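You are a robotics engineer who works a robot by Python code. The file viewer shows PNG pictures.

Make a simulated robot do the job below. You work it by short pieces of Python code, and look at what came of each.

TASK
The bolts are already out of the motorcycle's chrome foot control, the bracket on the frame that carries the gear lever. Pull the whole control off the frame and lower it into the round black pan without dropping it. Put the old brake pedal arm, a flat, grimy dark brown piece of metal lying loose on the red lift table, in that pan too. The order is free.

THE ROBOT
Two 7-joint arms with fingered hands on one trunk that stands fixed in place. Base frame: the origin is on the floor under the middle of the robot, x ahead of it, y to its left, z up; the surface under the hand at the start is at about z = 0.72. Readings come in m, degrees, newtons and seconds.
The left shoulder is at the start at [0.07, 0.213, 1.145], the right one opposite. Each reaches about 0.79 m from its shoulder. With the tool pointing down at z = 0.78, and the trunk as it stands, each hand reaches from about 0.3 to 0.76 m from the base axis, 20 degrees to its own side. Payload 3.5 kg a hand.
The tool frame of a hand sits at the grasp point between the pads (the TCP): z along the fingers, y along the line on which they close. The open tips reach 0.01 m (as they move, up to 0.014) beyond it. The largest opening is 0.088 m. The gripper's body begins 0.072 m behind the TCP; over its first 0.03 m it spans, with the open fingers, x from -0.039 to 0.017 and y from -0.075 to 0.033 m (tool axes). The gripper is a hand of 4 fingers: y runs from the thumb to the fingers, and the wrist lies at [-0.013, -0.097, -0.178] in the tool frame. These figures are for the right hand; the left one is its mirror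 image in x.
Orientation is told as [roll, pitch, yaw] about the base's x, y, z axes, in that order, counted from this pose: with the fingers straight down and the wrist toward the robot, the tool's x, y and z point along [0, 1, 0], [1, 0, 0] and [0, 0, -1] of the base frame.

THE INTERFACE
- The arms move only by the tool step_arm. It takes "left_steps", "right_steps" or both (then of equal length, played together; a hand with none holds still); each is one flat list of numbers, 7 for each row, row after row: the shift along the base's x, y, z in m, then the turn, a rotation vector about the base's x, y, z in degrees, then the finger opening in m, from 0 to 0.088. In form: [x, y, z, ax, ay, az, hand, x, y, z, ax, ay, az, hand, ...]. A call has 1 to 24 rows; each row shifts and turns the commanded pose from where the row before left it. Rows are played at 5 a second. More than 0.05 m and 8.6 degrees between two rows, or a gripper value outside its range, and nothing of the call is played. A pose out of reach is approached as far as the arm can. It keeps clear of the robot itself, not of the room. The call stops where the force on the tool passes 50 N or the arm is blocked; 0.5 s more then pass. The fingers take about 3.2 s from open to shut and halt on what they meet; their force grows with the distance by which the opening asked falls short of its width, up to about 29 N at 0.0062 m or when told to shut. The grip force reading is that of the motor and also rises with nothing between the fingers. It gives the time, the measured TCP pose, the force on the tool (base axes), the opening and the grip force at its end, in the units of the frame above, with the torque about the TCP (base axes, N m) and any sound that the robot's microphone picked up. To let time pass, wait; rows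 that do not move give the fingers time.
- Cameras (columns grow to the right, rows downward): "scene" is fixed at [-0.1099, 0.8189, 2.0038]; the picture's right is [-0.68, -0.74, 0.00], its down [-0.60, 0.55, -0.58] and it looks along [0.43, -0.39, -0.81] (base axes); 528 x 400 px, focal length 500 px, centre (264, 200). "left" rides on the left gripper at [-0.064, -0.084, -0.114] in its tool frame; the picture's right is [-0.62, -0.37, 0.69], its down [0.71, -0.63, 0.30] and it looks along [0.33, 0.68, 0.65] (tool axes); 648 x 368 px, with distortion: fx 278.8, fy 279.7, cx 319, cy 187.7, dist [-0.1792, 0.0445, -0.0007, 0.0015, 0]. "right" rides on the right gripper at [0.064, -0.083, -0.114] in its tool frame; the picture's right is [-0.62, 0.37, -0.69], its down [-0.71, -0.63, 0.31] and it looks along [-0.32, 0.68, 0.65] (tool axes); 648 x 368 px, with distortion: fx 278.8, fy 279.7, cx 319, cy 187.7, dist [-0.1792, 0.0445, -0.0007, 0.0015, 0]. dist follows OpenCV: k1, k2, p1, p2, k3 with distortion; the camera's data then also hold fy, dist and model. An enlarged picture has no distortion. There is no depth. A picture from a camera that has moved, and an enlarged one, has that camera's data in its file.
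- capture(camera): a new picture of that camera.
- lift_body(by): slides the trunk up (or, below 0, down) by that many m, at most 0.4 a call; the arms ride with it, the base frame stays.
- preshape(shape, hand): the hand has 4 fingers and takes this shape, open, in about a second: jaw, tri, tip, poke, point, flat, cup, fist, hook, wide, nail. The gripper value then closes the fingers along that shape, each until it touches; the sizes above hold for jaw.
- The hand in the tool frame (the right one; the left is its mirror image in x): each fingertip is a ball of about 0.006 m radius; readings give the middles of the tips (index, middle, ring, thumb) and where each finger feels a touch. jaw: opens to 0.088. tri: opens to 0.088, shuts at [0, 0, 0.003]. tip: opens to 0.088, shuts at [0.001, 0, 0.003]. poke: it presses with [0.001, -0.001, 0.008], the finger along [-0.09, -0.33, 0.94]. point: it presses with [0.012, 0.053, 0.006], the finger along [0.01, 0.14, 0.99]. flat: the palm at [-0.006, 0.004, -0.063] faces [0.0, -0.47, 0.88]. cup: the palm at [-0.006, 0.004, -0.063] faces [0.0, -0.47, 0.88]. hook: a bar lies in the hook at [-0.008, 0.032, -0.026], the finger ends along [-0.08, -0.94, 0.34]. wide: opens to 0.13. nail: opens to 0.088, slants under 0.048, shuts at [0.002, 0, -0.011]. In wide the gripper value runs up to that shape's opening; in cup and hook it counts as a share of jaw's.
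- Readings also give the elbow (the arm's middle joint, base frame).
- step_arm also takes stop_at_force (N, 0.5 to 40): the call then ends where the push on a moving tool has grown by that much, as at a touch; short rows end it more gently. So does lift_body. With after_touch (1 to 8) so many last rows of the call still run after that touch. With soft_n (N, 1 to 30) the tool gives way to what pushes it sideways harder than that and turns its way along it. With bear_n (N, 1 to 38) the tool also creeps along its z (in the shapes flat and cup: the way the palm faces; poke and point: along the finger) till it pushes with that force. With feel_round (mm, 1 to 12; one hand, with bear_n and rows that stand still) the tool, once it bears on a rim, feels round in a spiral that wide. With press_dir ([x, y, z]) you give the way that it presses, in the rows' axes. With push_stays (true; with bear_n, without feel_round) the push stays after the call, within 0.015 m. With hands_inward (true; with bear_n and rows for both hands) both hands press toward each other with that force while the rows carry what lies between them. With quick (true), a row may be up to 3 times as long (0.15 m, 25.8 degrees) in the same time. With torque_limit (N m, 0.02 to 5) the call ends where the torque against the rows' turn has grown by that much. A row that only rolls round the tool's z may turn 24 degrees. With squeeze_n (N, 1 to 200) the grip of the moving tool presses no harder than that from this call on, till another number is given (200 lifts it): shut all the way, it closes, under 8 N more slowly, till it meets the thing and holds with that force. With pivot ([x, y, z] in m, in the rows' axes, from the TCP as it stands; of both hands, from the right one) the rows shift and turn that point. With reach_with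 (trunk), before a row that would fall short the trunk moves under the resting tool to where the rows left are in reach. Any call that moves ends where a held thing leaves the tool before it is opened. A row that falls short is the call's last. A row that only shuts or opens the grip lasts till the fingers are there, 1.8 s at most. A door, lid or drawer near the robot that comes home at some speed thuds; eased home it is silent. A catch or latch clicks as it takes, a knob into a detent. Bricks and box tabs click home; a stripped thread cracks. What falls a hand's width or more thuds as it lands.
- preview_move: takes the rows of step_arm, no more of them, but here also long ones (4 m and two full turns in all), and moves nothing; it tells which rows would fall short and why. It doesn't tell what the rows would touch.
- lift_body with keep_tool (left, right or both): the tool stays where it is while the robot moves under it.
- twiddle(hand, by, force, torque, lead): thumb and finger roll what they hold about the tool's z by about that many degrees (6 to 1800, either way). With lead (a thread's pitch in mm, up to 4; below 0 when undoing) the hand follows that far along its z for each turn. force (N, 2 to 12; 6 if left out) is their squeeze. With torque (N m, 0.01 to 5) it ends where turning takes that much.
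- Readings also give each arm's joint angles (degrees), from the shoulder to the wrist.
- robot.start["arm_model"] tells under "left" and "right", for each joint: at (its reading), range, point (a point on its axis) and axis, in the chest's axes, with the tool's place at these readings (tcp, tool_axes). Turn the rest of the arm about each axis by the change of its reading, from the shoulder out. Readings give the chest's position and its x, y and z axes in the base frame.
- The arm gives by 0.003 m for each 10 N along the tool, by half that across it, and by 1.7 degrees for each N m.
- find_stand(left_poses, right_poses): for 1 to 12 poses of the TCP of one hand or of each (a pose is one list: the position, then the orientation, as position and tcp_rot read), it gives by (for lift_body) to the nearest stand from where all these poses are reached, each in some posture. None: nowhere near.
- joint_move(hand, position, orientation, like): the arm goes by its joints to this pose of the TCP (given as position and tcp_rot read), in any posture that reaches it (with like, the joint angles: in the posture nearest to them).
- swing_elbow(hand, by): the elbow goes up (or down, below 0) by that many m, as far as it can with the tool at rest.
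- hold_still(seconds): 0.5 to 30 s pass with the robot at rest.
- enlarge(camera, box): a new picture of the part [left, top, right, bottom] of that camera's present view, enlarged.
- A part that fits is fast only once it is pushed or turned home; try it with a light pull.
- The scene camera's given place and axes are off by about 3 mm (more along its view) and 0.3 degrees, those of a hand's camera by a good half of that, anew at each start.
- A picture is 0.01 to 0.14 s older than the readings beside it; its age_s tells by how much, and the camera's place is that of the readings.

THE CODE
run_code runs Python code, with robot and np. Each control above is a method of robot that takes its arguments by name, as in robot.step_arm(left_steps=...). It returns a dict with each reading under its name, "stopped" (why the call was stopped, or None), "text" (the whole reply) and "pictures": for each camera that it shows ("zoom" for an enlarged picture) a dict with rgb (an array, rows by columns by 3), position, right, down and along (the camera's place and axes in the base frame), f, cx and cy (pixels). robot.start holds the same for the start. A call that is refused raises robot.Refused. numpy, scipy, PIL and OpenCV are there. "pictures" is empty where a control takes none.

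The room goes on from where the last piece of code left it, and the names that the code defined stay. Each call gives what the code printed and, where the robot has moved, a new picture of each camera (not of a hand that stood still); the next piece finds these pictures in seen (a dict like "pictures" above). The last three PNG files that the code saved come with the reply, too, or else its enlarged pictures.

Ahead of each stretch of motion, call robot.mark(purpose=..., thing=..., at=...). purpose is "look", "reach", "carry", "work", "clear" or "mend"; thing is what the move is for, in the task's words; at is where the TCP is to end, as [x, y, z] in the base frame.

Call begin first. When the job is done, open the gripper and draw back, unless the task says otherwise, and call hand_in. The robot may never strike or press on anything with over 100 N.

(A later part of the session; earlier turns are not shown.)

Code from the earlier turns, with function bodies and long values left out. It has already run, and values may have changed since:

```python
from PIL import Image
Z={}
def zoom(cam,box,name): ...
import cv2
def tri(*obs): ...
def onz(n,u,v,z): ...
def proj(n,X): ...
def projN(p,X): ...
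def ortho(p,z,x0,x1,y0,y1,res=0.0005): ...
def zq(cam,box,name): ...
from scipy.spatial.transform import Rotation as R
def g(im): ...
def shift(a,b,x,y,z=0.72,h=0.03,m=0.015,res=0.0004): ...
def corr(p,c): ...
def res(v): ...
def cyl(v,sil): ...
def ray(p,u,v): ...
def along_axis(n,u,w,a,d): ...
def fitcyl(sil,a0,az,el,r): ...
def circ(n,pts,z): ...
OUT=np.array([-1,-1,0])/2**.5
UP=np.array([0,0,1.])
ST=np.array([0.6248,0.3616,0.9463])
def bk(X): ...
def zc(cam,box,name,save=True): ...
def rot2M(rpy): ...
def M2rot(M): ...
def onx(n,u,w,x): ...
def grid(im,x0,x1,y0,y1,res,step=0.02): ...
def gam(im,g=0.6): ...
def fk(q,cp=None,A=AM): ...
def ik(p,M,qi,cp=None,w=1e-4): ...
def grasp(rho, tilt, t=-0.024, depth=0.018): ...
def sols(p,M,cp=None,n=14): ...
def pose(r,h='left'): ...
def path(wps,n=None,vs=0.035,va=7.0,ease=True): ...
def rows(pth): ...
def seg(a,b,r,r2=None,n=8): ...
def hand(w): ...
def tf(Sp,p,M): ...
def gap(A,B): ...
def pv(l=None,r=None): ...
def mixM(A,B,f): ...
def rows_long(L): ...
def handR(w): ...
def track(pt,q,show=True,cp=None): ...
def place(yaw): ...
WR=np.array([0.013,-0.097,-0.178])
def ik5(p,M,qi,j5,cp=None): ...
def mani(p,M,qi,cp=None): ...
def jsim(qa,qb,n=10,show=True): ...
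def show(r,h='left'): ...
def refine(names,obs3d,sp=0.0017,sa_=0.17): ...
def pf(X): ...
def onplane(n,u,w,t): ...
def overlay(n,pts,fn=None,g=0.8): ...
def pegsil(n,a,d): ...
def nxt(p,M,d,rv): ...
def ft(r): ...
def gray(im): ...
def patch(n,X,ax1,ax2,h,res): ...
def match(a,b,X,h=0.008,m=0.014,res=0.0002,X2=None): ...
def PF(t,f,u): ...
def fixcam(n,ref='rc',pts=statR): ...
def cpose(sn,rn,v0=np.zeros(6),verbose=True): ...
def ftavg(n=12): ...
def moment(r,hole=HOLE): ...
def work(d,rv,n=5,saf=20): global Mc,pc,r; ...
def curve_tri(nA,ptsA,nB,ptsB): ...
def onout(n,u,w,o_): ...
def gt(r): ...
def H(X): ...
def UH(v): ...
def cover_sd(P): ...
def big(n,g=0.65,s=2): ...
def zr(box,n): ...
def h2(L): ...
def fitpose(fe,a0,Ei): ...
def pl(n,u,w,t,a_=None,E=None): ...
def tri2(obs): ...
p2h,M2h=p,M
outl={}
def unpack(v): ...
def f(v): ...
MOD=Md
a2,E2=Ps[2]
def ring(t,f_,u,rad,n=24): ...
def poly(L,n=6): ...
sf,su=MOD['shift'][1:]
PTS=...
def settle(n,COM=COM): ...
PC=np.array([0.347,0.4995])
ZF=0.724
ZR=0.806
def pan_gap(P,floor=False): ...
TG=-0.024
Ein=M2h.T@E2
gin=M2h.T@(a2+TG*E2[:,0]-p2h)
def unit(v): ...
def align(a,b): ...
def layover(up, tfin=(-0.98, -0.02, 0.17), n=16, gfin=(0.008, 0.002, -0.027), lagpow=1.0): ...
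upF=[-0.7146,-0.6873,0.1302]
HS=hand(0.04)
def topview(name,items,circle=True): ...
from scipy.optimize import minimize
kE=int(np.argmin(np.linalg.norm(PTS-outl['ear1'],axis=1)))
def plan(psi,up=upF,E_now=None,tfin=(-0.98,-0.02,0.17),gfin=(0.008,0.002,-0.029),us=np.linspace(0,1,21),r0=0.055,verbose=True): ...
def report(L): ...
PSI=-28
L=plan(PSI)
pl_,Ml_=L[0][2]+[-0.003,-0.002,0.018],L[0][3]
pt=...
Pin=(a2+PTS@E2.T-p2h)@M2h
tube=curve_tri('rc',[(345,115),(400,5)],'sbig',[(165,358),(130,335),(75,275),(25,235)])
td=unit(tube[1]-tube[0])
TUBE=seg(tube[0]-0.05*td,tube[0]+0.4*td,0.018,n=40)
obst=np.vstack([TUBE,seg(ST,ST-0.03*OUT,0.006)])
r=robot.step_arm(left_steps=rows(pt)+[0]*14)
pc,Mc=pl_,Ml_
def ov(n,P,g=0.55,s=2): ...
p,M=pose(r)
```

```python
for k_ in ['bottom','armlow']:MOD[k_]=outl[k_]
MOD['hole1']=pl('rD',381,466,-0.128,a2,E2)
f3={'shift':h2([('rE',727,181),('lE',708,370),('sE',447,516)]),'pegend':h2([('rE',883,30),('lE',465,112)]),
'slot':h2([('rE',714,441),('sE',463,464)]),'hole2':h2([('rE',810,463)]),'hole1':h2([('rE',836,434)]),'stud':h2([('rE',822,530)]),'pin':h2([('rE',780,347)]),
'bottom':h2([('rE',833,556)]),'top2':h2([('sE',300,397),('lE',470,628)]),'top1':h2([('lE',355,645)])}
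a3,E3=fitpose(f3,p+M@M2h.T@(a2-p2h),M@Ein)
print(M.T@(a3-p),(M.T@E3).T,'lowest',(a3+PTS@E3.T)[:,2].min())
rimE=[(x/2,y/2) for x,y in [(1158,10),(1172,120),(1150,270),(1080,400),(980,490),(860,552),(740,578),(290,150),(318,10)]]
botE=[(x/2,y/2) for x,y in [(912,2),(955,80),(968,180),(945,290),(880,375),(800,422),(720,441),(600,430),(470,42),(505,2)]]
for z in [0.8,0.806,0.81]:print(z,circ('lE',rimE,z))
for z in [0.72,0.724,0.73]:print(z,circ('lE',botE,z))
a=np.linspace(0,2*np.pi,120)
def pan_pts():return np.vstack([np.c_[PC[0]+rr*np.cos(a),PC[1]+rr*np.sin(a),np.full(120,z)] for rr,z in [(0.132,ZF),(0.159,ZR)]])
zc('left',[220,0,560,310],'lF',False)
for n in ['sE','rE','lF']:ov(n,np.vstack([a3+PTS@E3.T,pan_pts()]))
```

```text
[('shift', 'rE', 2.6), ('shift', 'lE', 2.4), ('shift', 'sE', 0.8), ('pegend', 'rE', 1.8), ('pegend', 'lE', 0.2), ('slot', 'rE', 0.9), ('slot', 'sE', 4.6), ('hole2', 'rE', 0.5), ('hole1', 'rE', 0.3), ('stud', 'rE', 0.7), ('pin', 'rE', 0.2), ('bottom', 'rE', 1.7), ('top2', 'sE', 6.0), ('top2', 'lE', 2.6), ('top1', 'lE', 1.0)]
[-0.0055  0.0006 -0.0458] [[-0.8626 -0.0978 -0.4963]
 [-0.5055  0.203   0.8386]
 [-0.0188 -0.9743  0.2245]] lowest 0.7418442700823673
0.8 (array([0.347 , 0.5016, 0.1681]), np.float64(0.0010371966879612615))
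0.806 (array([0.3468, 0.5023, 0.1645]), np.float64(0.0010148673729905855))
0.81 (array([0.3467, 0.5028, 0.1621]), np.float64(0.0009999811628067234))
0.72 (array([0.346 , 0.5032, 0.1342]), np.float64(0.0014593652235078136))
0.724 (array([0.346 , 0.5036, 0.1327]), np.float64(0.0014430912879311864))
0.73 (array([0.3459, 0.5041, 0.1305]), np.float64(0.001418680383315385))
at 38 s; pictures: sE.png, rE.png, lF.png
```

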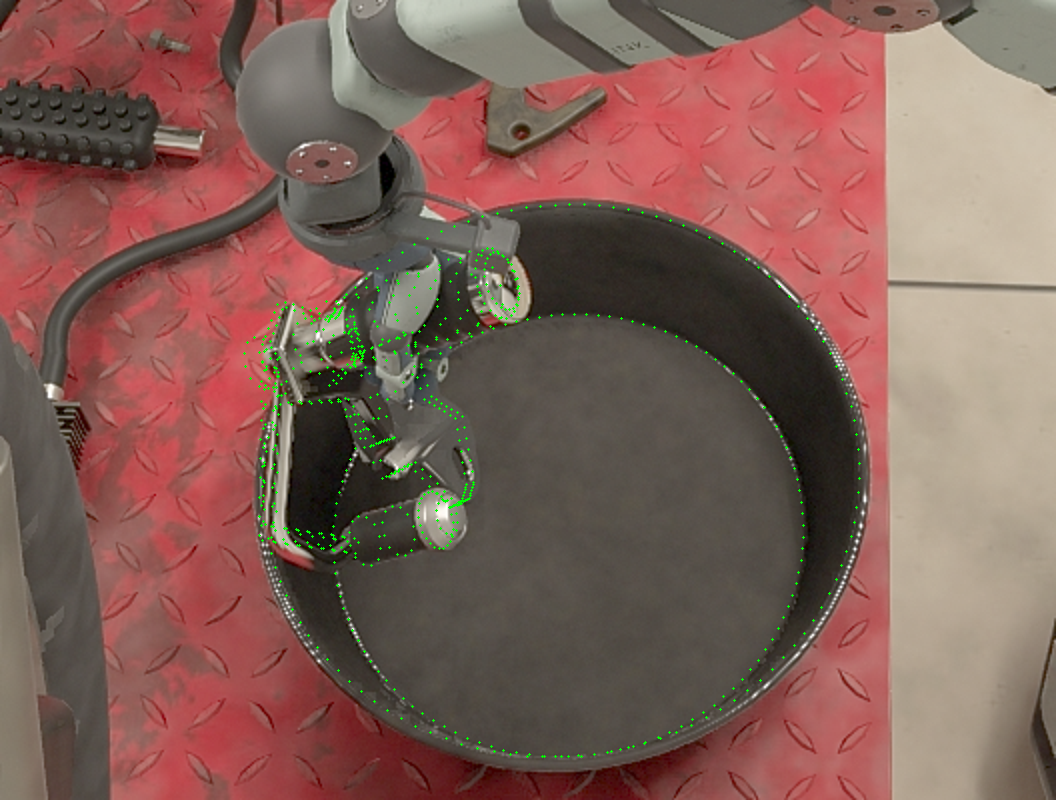

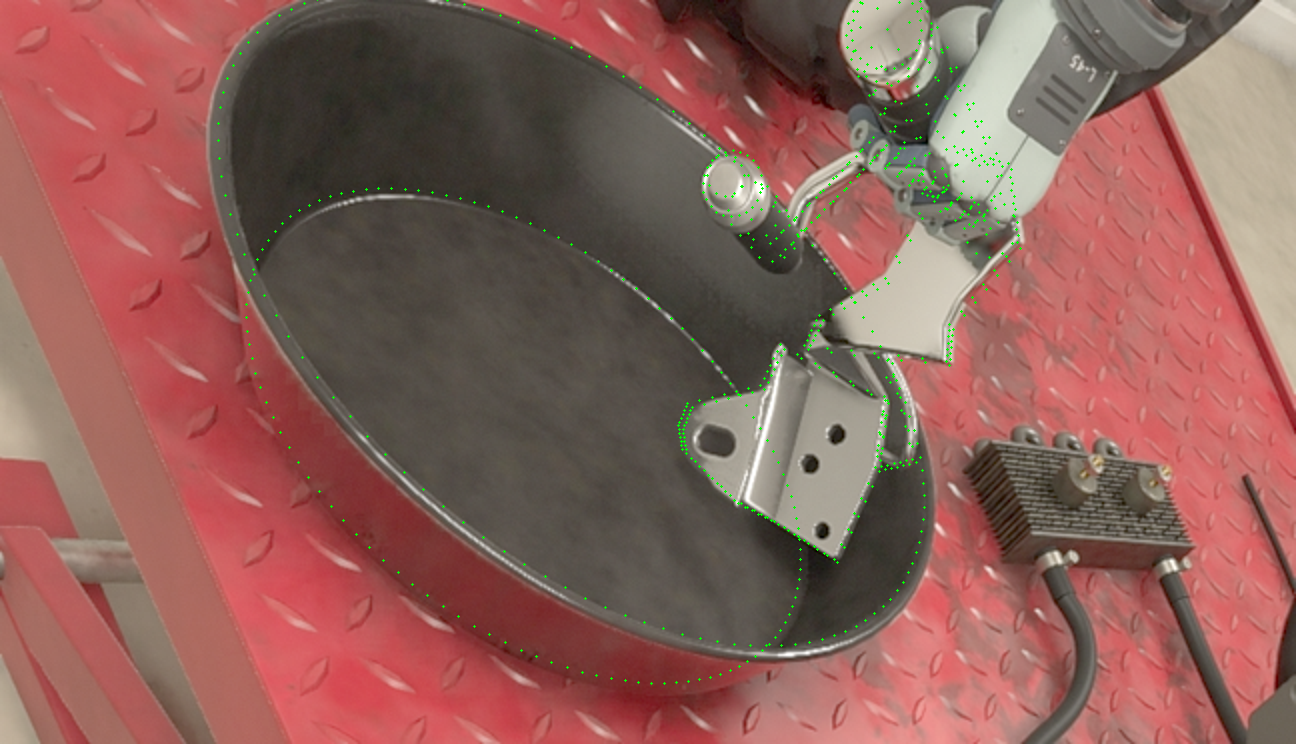

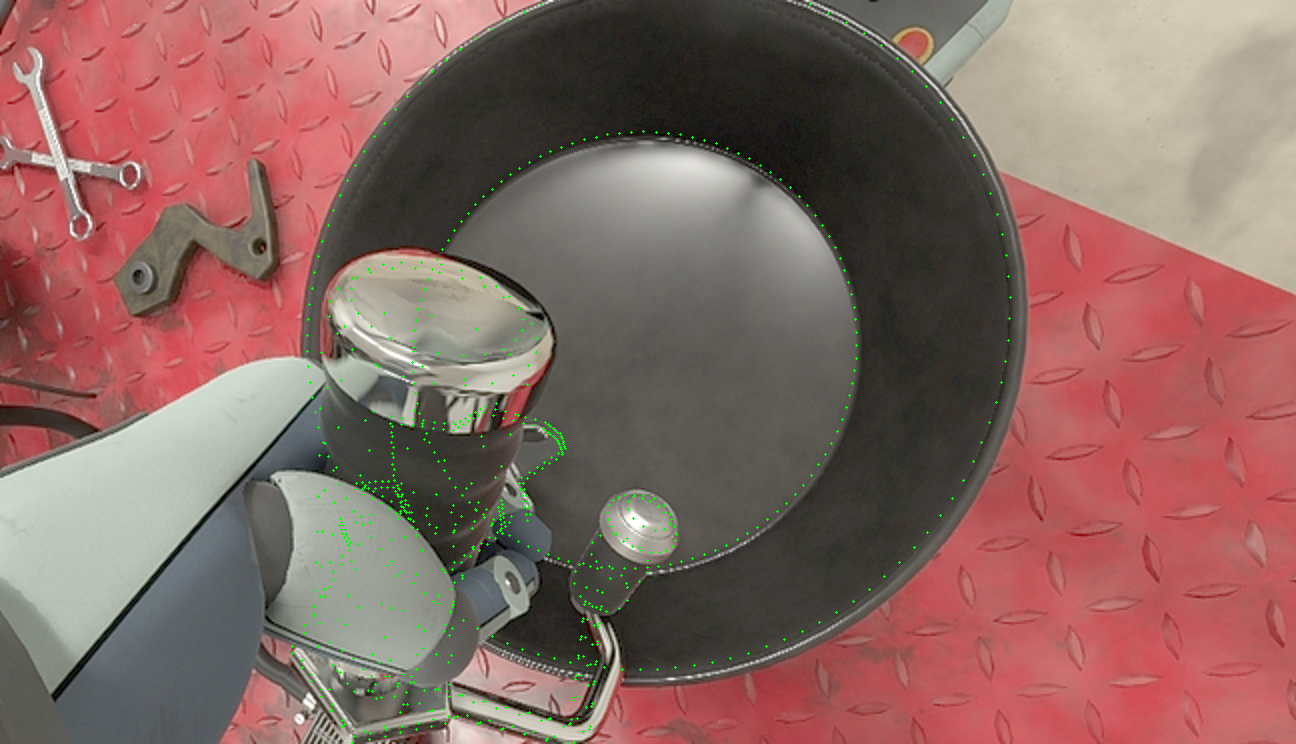

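```python
PC=np.array([0.347,0.5005])
def pan_gap(P,floor=False):
    rad=np.linalg.norm(P[:,:2]-PC,axis=1);q=np.c_[rad,P[:,2]];A=np.array([0.1315,ZF]);B=np.array([0.1555,ZR]);d=B-A
    u=np.clip((q-A)@d/(d@d),0,1);dist=np.linalg.norm(q-A-u[:,None]*d,axis=1)
    dist=np.minimum(dist,np.linalg.norm(q-[0.16,ZR-0.002],axis=1)-0.004)
    outside=((q-A)@np.array([d[1],-d[0]])>0)&(P[:,2]<ZR)&(rad<0.168)
    g=np.where(outside,-dist,dist)
    if floor:g=np.minimum(g,P[:,2]-ZF)
    return (g-(P[:,3] if P.shape[1]>3 else 0)).min()
Ein=M.T@E3;gin=M.T@(a3+TG*E3[:,0]-p);ain=M.T@(a3-p)
def about(p_,M_,c,rv,d=(0,0,0)):
    Rm=R.from_rotvec(rv,degrees=True).as_matrix();return c+Rm@(p_-c)+d,Rm@M_
rvF=align(E3@unit(upF),UP).as_rotvec(degrees=True);print(rvF)
ear=a3+E3@PTS[kE]
pm,Mm=about(pc,Mc,ear,unit(rvF)*4,[0,0,-0.012])
W_=[(pc,Mc,0)]+list(zip(*path([(pc,Mc,0),(pm,Mm,0)],n=3,ease=False)))[1:]+[(pm-UP*0.003*i,Mm,0) for i in range(1,7)]
r=robot.step_arm(left_steps=rows_long(W_),stop_at_force=3);show(r);ft(r);print(pm)
p,M=pose(r);print('lowest by model',(p+M@ain+PTS@(M@Ein).T)[:,2].min())
```

```text
[ 45.7559 -65.6529   0.    ]
t 40.4 stopped stopped in row 8 (left hand): the force on the tool changed by as much as was asked; the commanded pose now lies on the row's line, as far along as the tool got
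  left_position [0.3682, 0.5596, 0.912]
  left_tcp_rot [-2.6, 37.8, -59.0]
  left_contact_force [-0.3, -0.2, -11.0]
  left_wrist_torque [0.04, 0.41, -0.02]
  left_width 0.0071
  left_grasp_force 29.3
  left_shape jaw
  left_fingertips [[-0.0052, 0.0016, 0.0002], [0.0091, 0.0003, 0.0018], [0.0221, 0.009, -0.0011], [0.0032, -0.0043, -0.0024]]
  left_touch [[-0.0066, 0.0179, -0.0442], [0.0111, 0.018, -0.0208], [0.025, 0.0204, -0.0166], [0.0034, -0.0135, -0.0278]]
  left_joint angles [143.5, 38.9, -23.1, 87.2, 19.9, -42.7, -113.4]
  left_elbow [0.2233, 0.4061, 1.3066]
  left joints allow a turn about the tool's z of [150.0, -310.0]
  chest position [0.005, 0.0033, 1.1438]
F fwd/out/up [  0.07   0.35 -11.  ] T [ 0.26 -0.32 -0.02]
[0.3676 0.559  0.9197]
lowest by model 0.7233336999279776
at 40 s; pictures: scene, left
```

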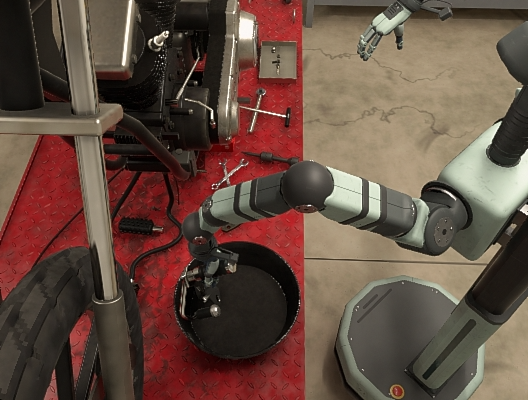

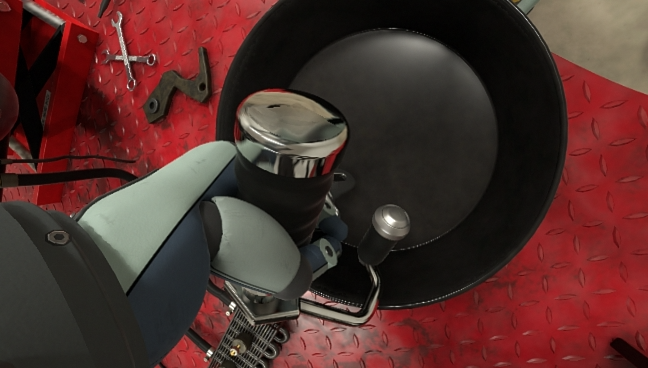

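```python
def plan2(a_s,Es,ph0,Mh0,us,slide_u,lag_u,up=upF,tfin=(-0.98,-0.02,0.17),gfin=(0.010,0.001,-0.029),back=0.0):
    Ei=Mh0.T@Es;gi=Mh0.T@(a_s+TG*Es[:,0]-ph0)
    rv=align(Es@unit(up),UP).as_rotvec();lag=align(Ei[:,0],tfin).as_rotvec()
    Ef=R.from_rotvec(rv).as_matrix()@Es;P=PTS@Ef.T;z=ZF-P[:,2].min()
    s=minimize(lambda v:-pan_gap(P+np.r_[v,z]),PC-(P[:,:2].max(0)+P[:,:2].min(0))/2,method='Nelder-Mead',options=dict(xatol=1e-5,fatol=1e-6))
    earF=(P[kE]+np.r_[s.x,z])[:2];dirn=unit((P[kE]-Ef@[TG,0,0])[:2]);e0=(a_s+Es@PTS[kE])[:2];z0=(a_s+PTS@Es.T)[:,2].min();earF=earF-back*dirn
    print('fit gap',-s.fun,'slide along',(earF-e0)@dirn,'across',(earF-e0)@[-dirn[1],dirn[0]],'angle',np.degrees(np.linalg.norm(rv)),'z0',z0)
    out=[]
    for u in us:
        E=R.from_rotvec(rv*u).as_matrix()@Es;P=PTS@E.T
        e=e0+(earF-e0)*np.interp(u,slide_u,[0,1])
        a_=np.r_[e-P[kE,:2],z0-P[:,2].min()];l=np.interp(u,lag_u,[0,1])
        Mh=E@(R.from_rotvec(lag*l).as_matrix()@Ei).T;ph=a_+TG*E[:,0]-Mh@(gi+(np.array(gfin)-gi)*l)
        out.append((a_,E,ph,Mh))
    return out
L=plan2(p+M@ain,M@Ein,p,M,np.linspace(0,1,21),[0.6,0.93],[0.6,1]);report(L)
W_=[(l[2],l[3],0) for l in L];t=pv(rows_long(W_));print(t)
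if t==['every row is in reach']:
    r=robot.step_arm(left_steps=rows_long(W_[:13]));show(r);ft(r);gt(r);print(L[12][2]);pc,Mc=L[12][2:]
    p,M=pose(r)
    zc('scene',[150,210,330,365],'sF',False);zr([130,0,290,105],'rF');zc('left',[200,60,520,368],'lG',False)
    for n in ['sF','rF','lG']:ov(n,np.vstack([p+M@ain+PTS@(M@Ein).T,pan_pts()]))
```

```text
fit gap 0.0031299680454804093 slide along 0.06930516611500749 across 0.0048190637323365666 angle 76.23618309650614 z0 0.7233336999279776
[0.3682 0.5596 0.912 ] [ -3.  38. -59.] ctl 0.007 hand 0.111 strut 85 wrist [0.4027 0.543  1.1115]
[0.358  0.5525 0.9109] [  2.  38. -56.] ctl 0.010 hand 0.119 strut 85 wrist [0.3816 0.5284 1.1112]
[0.3479 0.5455 0.9091] [  7.  38. -53.] ctl 0.013 hand 0.127 strut 83 wrist [0.3606 0.5138 1.1093]
[0.338  0.5386 0.9064] [ 12.  38. -50.] ctl 0.016 hand 0.134 strut 80 wrist [0.3397 0.4993 1.1056]
[0.3281 0.5318 0.9028] [ 17.  37. -47.] ctl 0.019 hand 0.136 strut 77 wrist [0.319  0.4849 1.1003]
[0.3185 0.5251 0.8985] [ 21.  37. -44.] ctl 0.022 hand 0.132 strut 73 wrist [0.2987 0.4707 1.0932]
[0.3091 0.5185 0.8934] [ 26.  36. -42.] ctl 0.025 hand 0.126 strut 69 wrist [0.2787 0.4569 1.0846]
[0.3    0.5122 0.8876] [ 30.  35. -39.] ctl 0.028 hand 0.118 strut 66 wrist [0.2593 0.4434 1.0743]
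[0.2912 0.5061 0.8811] [ 35.  34. -37.] ctl 0.031 hand 0.109 strut 62 wrist [0.2404 0.4303 1.0626]
[0.2827 0.5002 0.8742] [ 39.  32. -34.] ctl 0.034 hand 0.099 strut 58 wrist [0.2222 0.4177 1.0496]
[0.2747 0.4947 0.8666] [ 43.  31. -32.] ctl 0.038 hand 0.088 strut 54 wrist [0.2048 0.4055 1.0352]
[0.2671 0.4894 0.8583] [ 47.  29. -30.] ctl 0.041 hand 0.075 strut 51 wrist [0.1882 0.394  1.0194]
[0.26   0.4844 0.8495] [ 51.  28. -28.] ctl 0.037 hand 0.061 strut 47 wrist [0.1725 0.3831 1.0023]
[0.2605 0.4833 0.8396] [ 50.  27. -27.] ctl 0.026 hand 0.056 strut 43 wrist [0.1752 0.383  0.9943]
[0.2617 0.4825 0.829 ] [ 49.  25. -25.] ctl 0.016 hand 0.052 strut 39 wrist [0.1782 0.3839 0.9857]
[0.2637 0.4822 0.8179] [ 47.  24. -24.] ctl 0.010 hand 0.048 strut 35 wrist [0.1814 0.3858 0.9767]
[0.2663 0.4824 0.8063] [ 46.  23. -23.] ctl 0.009 hand 0.044 strut 32 wrist [0.1849 0.3887 0.967 ]
[0.2698 0.483  0.7941] [ 44.  21. -22.] ctl 0.009 hand 0.040 strut 28 wrist [0.1886 0.3926 0.9569]
[0.274  0.4841 0.7816] [ 42.  20. -21.] ctl 0.008 hand 0.034 strut 24 wrist [0.1926 0.3974 0.9463]
[0.2755 0.4834 0.7688] [ 41.  18. -20.] ctl 0.003 hand 0.022 strut 20 wrist [0.1934 0.401  0.9353]
[0.2726 0.4796 0.7558] [ 39.  16. -20.] ctl 0.003 hand 0.010 strut 16 wrist [0.1893 0.4019 0.924 ]
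['every row is in reach']
t 43.2 stopped None
  left_position [0.2584, 0.483, 0.8509]
  left_tcp_rot [51.6, 27.5, -27.7]
  left_contact_force [-1.8, -0.7, -9.8]
  left_wrist_torque [0.06, 0.14, -0.04]
  left_width 0.0064
  left_grasp_force 28.7
  left_shape jaw
  left_fingertips [[-0.0052, 0.0016, 0.0002], [0.0093, -0.0008, 0.0021], [0.0216, 0.007, -0.0019], [0.0032, -0.0043, -0.0024]]
  left_touch [[-0.0075, 0.0178, -0.0442], [0.0116, 0.0176, -0.02], [0.0248, 0.0189, -0.0171], [0.0018, -0.0145, -0.027]]
  left_joint angles [160.8, 58.8, -63.0, 143.6, -40.5, 52.6, -161.0]
  left_elbow [0.1238, 0.4815, 1.2655]
  left joints allow a turn about the tool's z of [150.0, 0.0]
  chest position [0.0008, 0.0022, 1.1439]
F fwd/out/up [ 0.78  1.77 -9.8 ] T [ 0.06 -0.14 -0.04]
T about grip (bike) [ 0.23  0.   -0.  ] (tool) [-0.04 -0.19  0.12]
[0.26   0.4844 0.8495]
at 43 s; pictures: scene, left, sF.png, rF.png, lG.png
```

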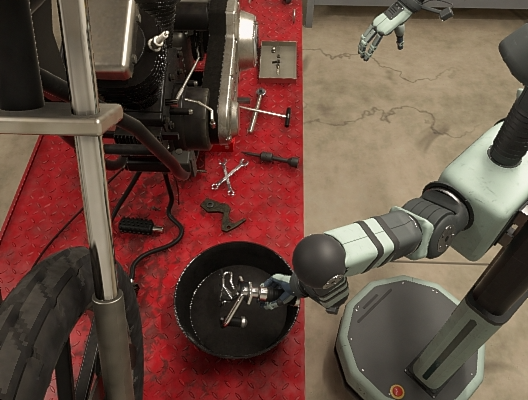

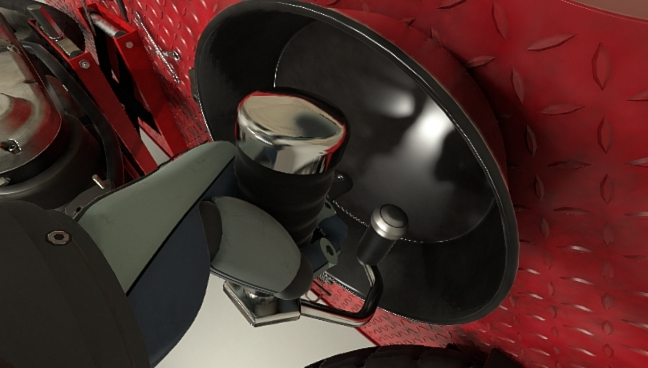

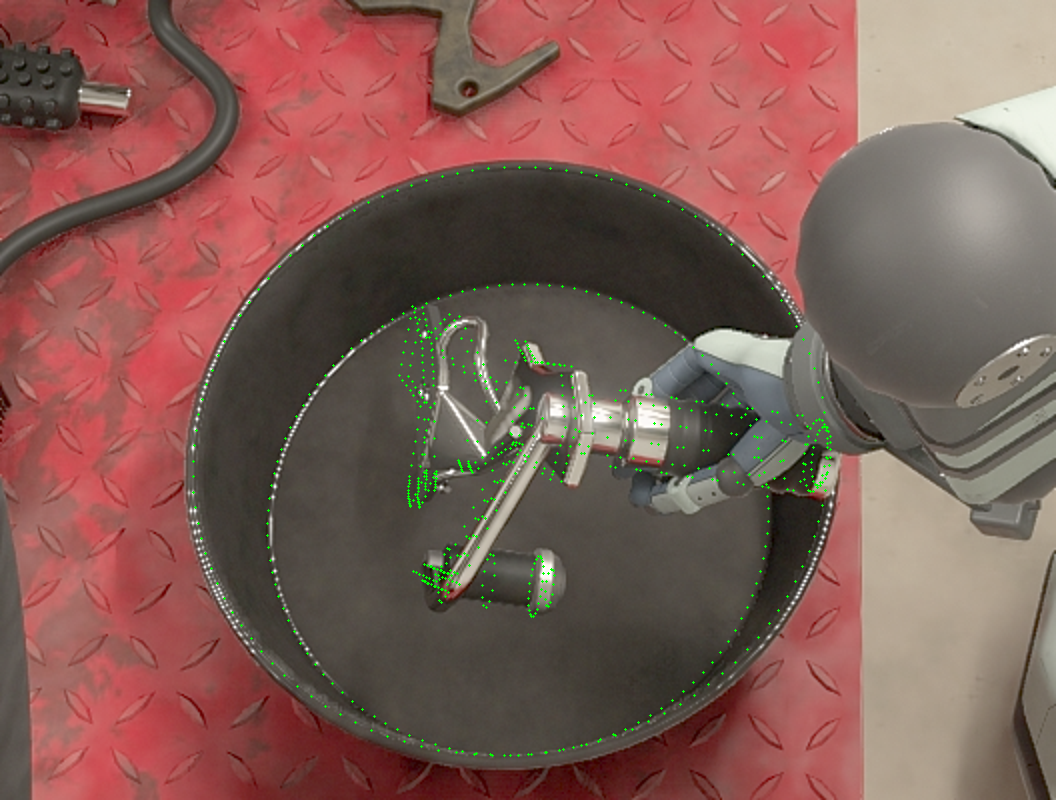

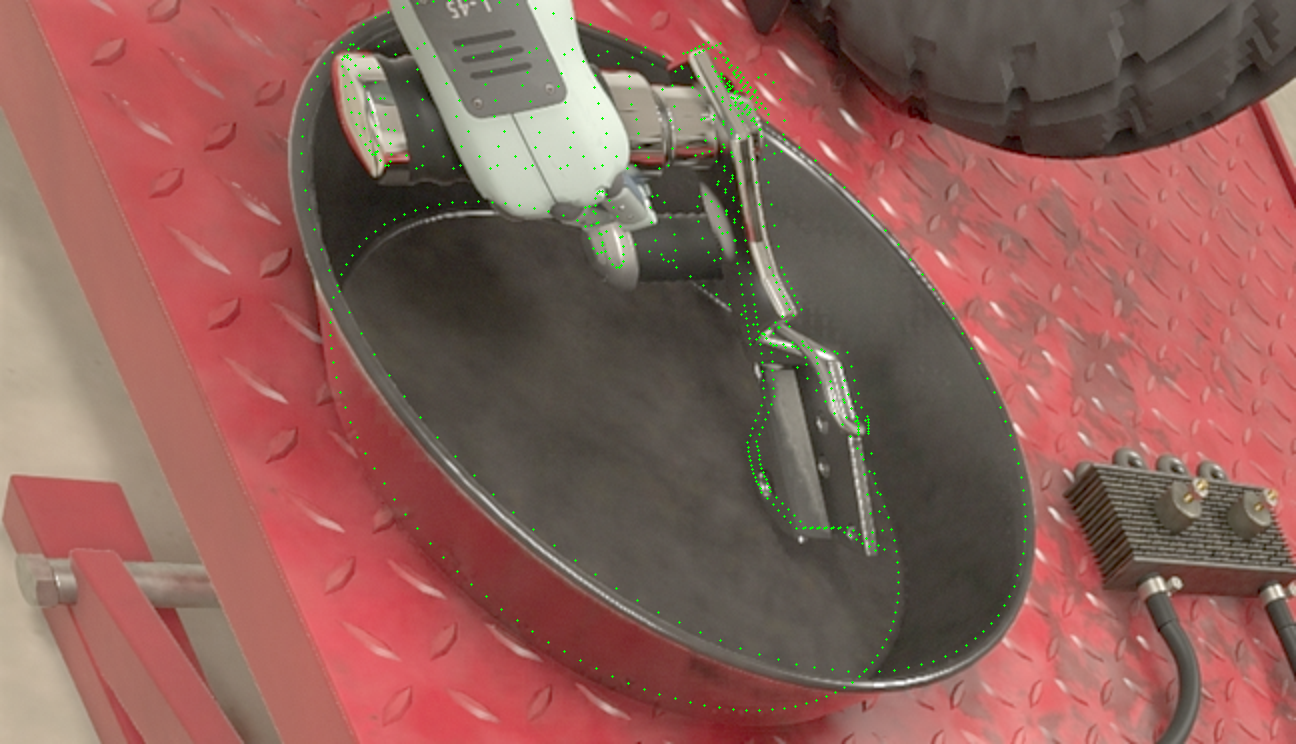

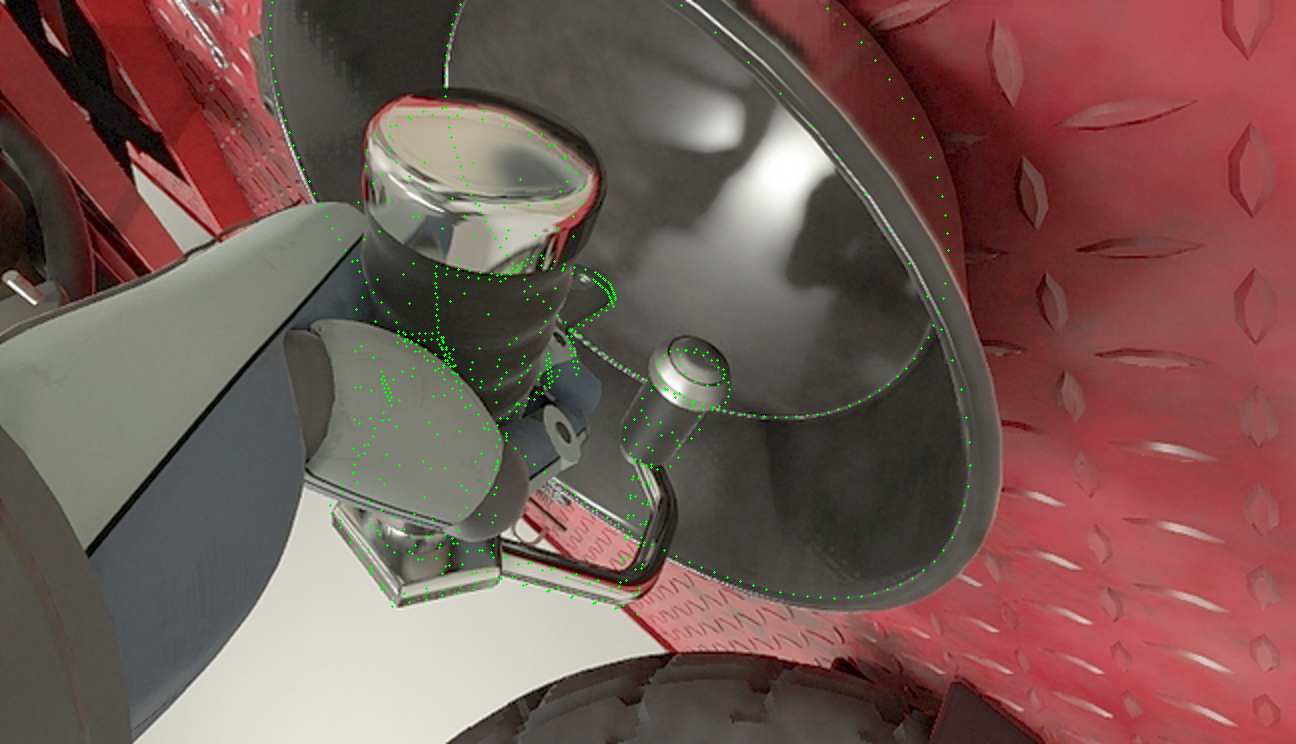

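```python
rw=rows_long(W_[12:19]);t=pv(rw);print(t)
if t==['every row is in reach']:
    r=robot.step_arm(left_steps=rw,stop_at_force=16);show(r);ft(r);gt(r);print(L[18][2]);pc,Mc=L[18][2:]
    p,M=pose(r)
    zc('scene',[160,225,320,365],'sG',False);zr([130,0,290,105],'rG');zc('left',[180,40,560,368],'lH',False)
    for n in ['sG','rG','lH']:ov(n,np.vstack([L[18][0]+PTS@L[18][1].T,pan_pts()]))
```

```text
['every row is in reach']
t 47.3 stopped None
  left_position [0.2734, 0.483, 0.7801]
  left_tcp_rot [42.9, 18.9, -20.5]
  left_contact_force [-0.6, 0.1, -8.7]
  left_wrist_torque [0.3, -0.24, 0.09]
  left_width 0.0042
  left_grasp_force 28.8
  left_shape jaw
  left_fingertips [[-0.0049, 0.002, 0.0019], [0.0086, -0.001, 0.0019], [0.0226, 0.0013, -0.0021], [0.0017, -0.0045, -0.0018]]
  left_touch [[-0.0085, 0.0167, -0.0384], None, None, [-0.0004, -0.0146, -0.0287]]
  left_joint angles [146.8, 68.2, -45.6, 131.5, -30.1, 51.5, -138.1]
  left_elbow [0.1359, 0.4949, 1.2107]
  left joints allow a turn about the tool's z of [160.0, -20.0]
  chest position [0.0032, 0.0016, 1.1439]
F fwd/out/up [ 0.49  0.35 -8.7 ] T [-0.38 -0.04  0.09]
T about grip (bike) [-0.29  0.07  0.1 ] (tool) [-0.02  0.19 -0.25]
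[0.274  0.4841 0.7816]
at 47 s; pictures: scene, left, sG.png, rG.png, lH.png
```

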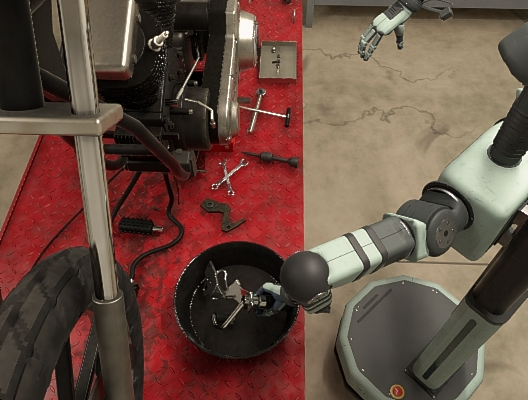

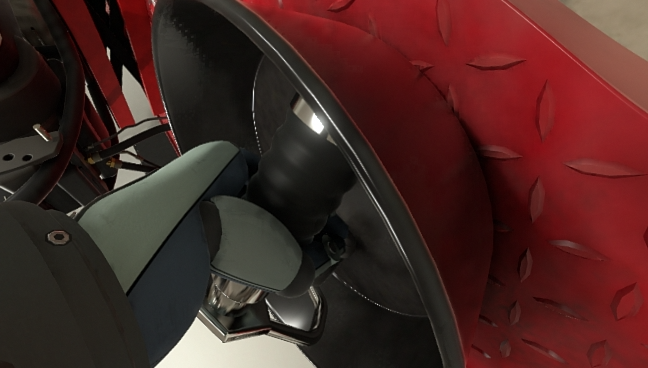

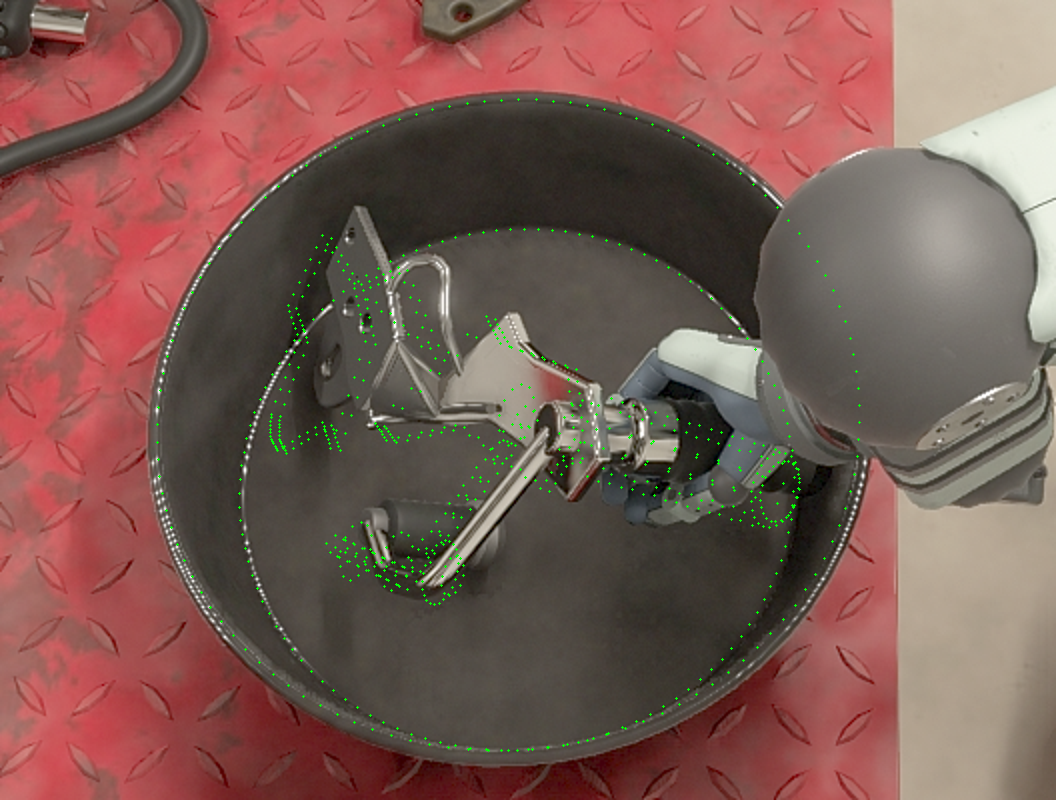

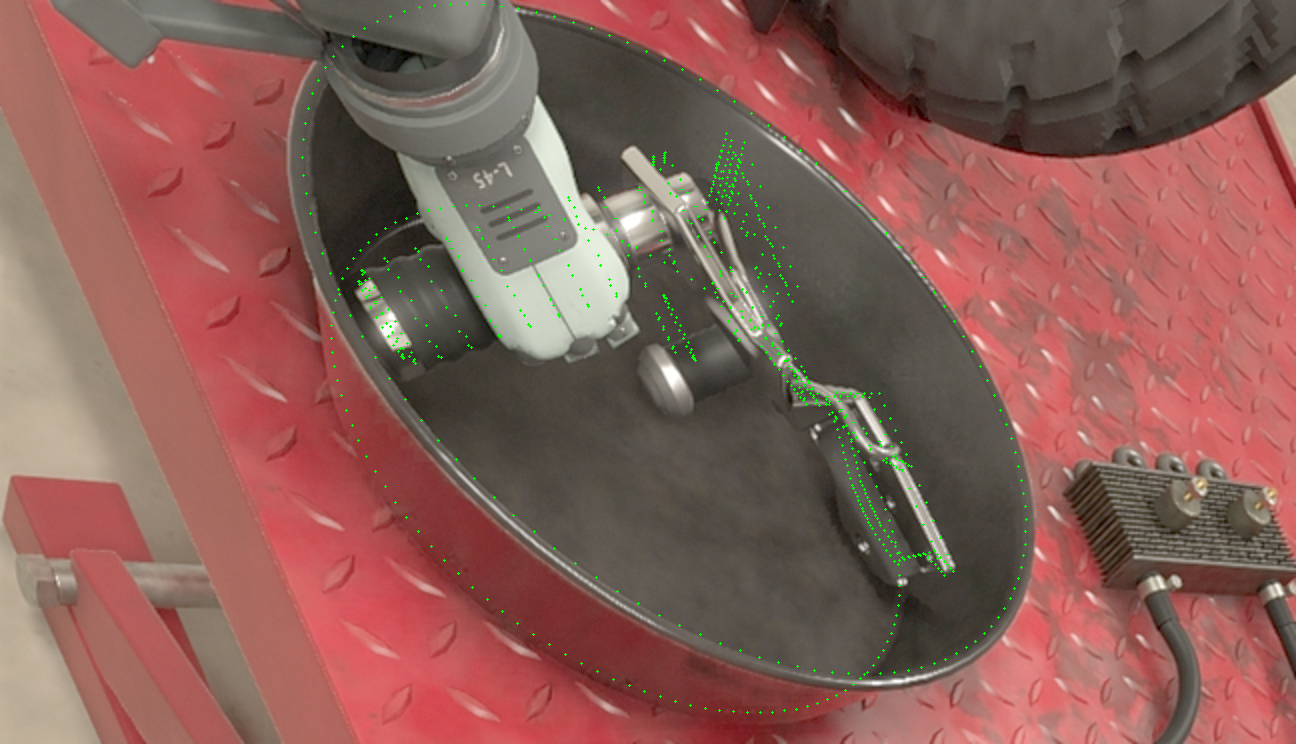

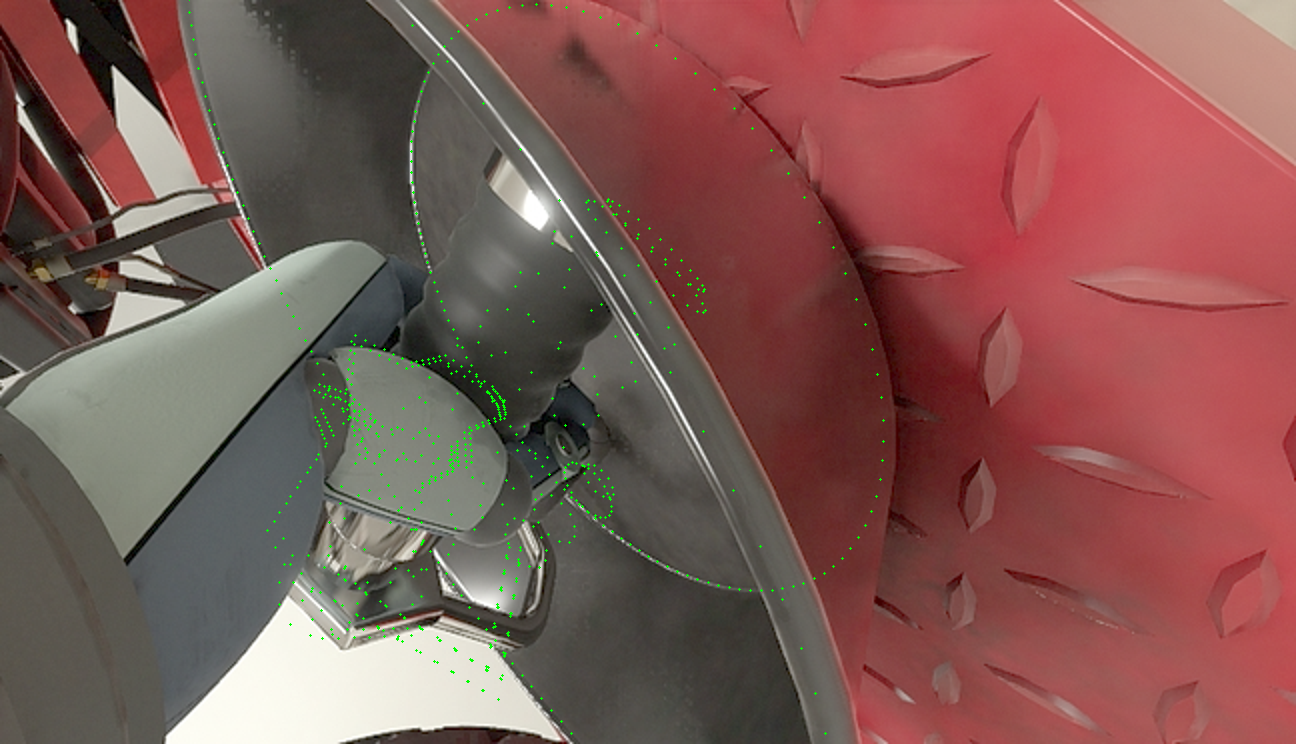

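```python
MOD['stud_in']=MOD['stud']-[0.005,0,0];MOD['hole2_in']=MOD['hole2']-[0.005,0,0];MOD['hole1_in']=MOD['hole1']-[0.005,0,0];MOD['slot_in']=MOD['slot']-[0.004,0,0]
f4={'stud_in':h2([('sG',350,235)]),'hole2_in':h2([('sG',349,307),('rG',889,503)]),'hole1_in':h2([('sG',366,322),('rG',874,463)]),'slot_in':h2([('sG',331,362)]),
'bottom':h2([('sG',363,208),('rG',945,571)]),'armlow':h2([('sG',517,313)]),'top1':h2([('sG',606,458),('rG',678,210),('lH',345,640)]),'top2':h2([('sG',572,498),('rG',627,152),('lH',440,612)]),
'shift':h2([('rG',648,385),('sG',503,535)]),'earc':h2([('rG',900,582)])}
a4,E4=fitpose(f4,L[18][0],L[18][1])
def state(a_,E):
    P=a_+PTS@E.T
    for nm,m in [('peg end',PTS[:,0]>0.03),('shift',(np.hypot(PTS[:,1]-sf,PTS[:,2]-su)<0.016)),('ear',(PTS[:,1]>0.14)),('corner',PTS[:,2]<-0.14)]:
        print(nm,'low',(P[m][:,2].min()-ZF).round(4),'wall',pan_gap(P[m]).round(4),P[m].mean(0))
    print('up',E[2])
state(a4,E4);print('in tool',M.T@(a4-p),(M.T@E4).T);print('hand gap',pan_gap(tf(HS,p,M),True))
for n in ['sG','rG','lH']:ov(n,np.vstack([a4+PTS@E4.T,pan_pts()]))
```

```text
[('stud_in', 'sG', 0.5), ('hole2_in', 'sG', 0.8), ('hole2_in', 'rG', 5.1), ('hole1_in', 'sG', 0.5), ('hole1_in', 'rG', 5.6), ('slot_in', 'sG', 1.9), ('bottom', 'sG', 2.0), ('bottom', 'rG', 1.4), ('armlow', 'sG', 1.6), ('top1', 'sG', 1.3), ('top1', 'rG', 26.3), ('top1', 'lH', 0.9), ('top2', 'sG', 0.9), ('top2', 'rG', 7.4), ('top2', 'lH', 0.9), ('shift', 'rG', 3.9), ('shift', 'sG', 4.0), ('earc', 'rG', 3.7)]
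peg end low 0.0391 wall 0.0011 [0.2443 0.4097 0.7781]
shift low 0.0026 wall 0.0599 [0.337  0.552  0.7506]
ear low -0.0001 wall 0.0192 [0.4443 0.539  0.7302]
corner low 0.0614 wall 0.0218 [0.4734 0.4917 0.7959]
up [-0.5332 -0.846  -0.0063]
in tool [-0.0177 -0.0007 -0.0457] [[-0.989  -0.0034 -0.1481]
 [-0.1375  0.3919  0.9097]
 [-0.055  -0.92    0.388 ]]
hand gap 0.03294230035065438
at 47 s; pictures: sG.png, rG.png, lH.png
```

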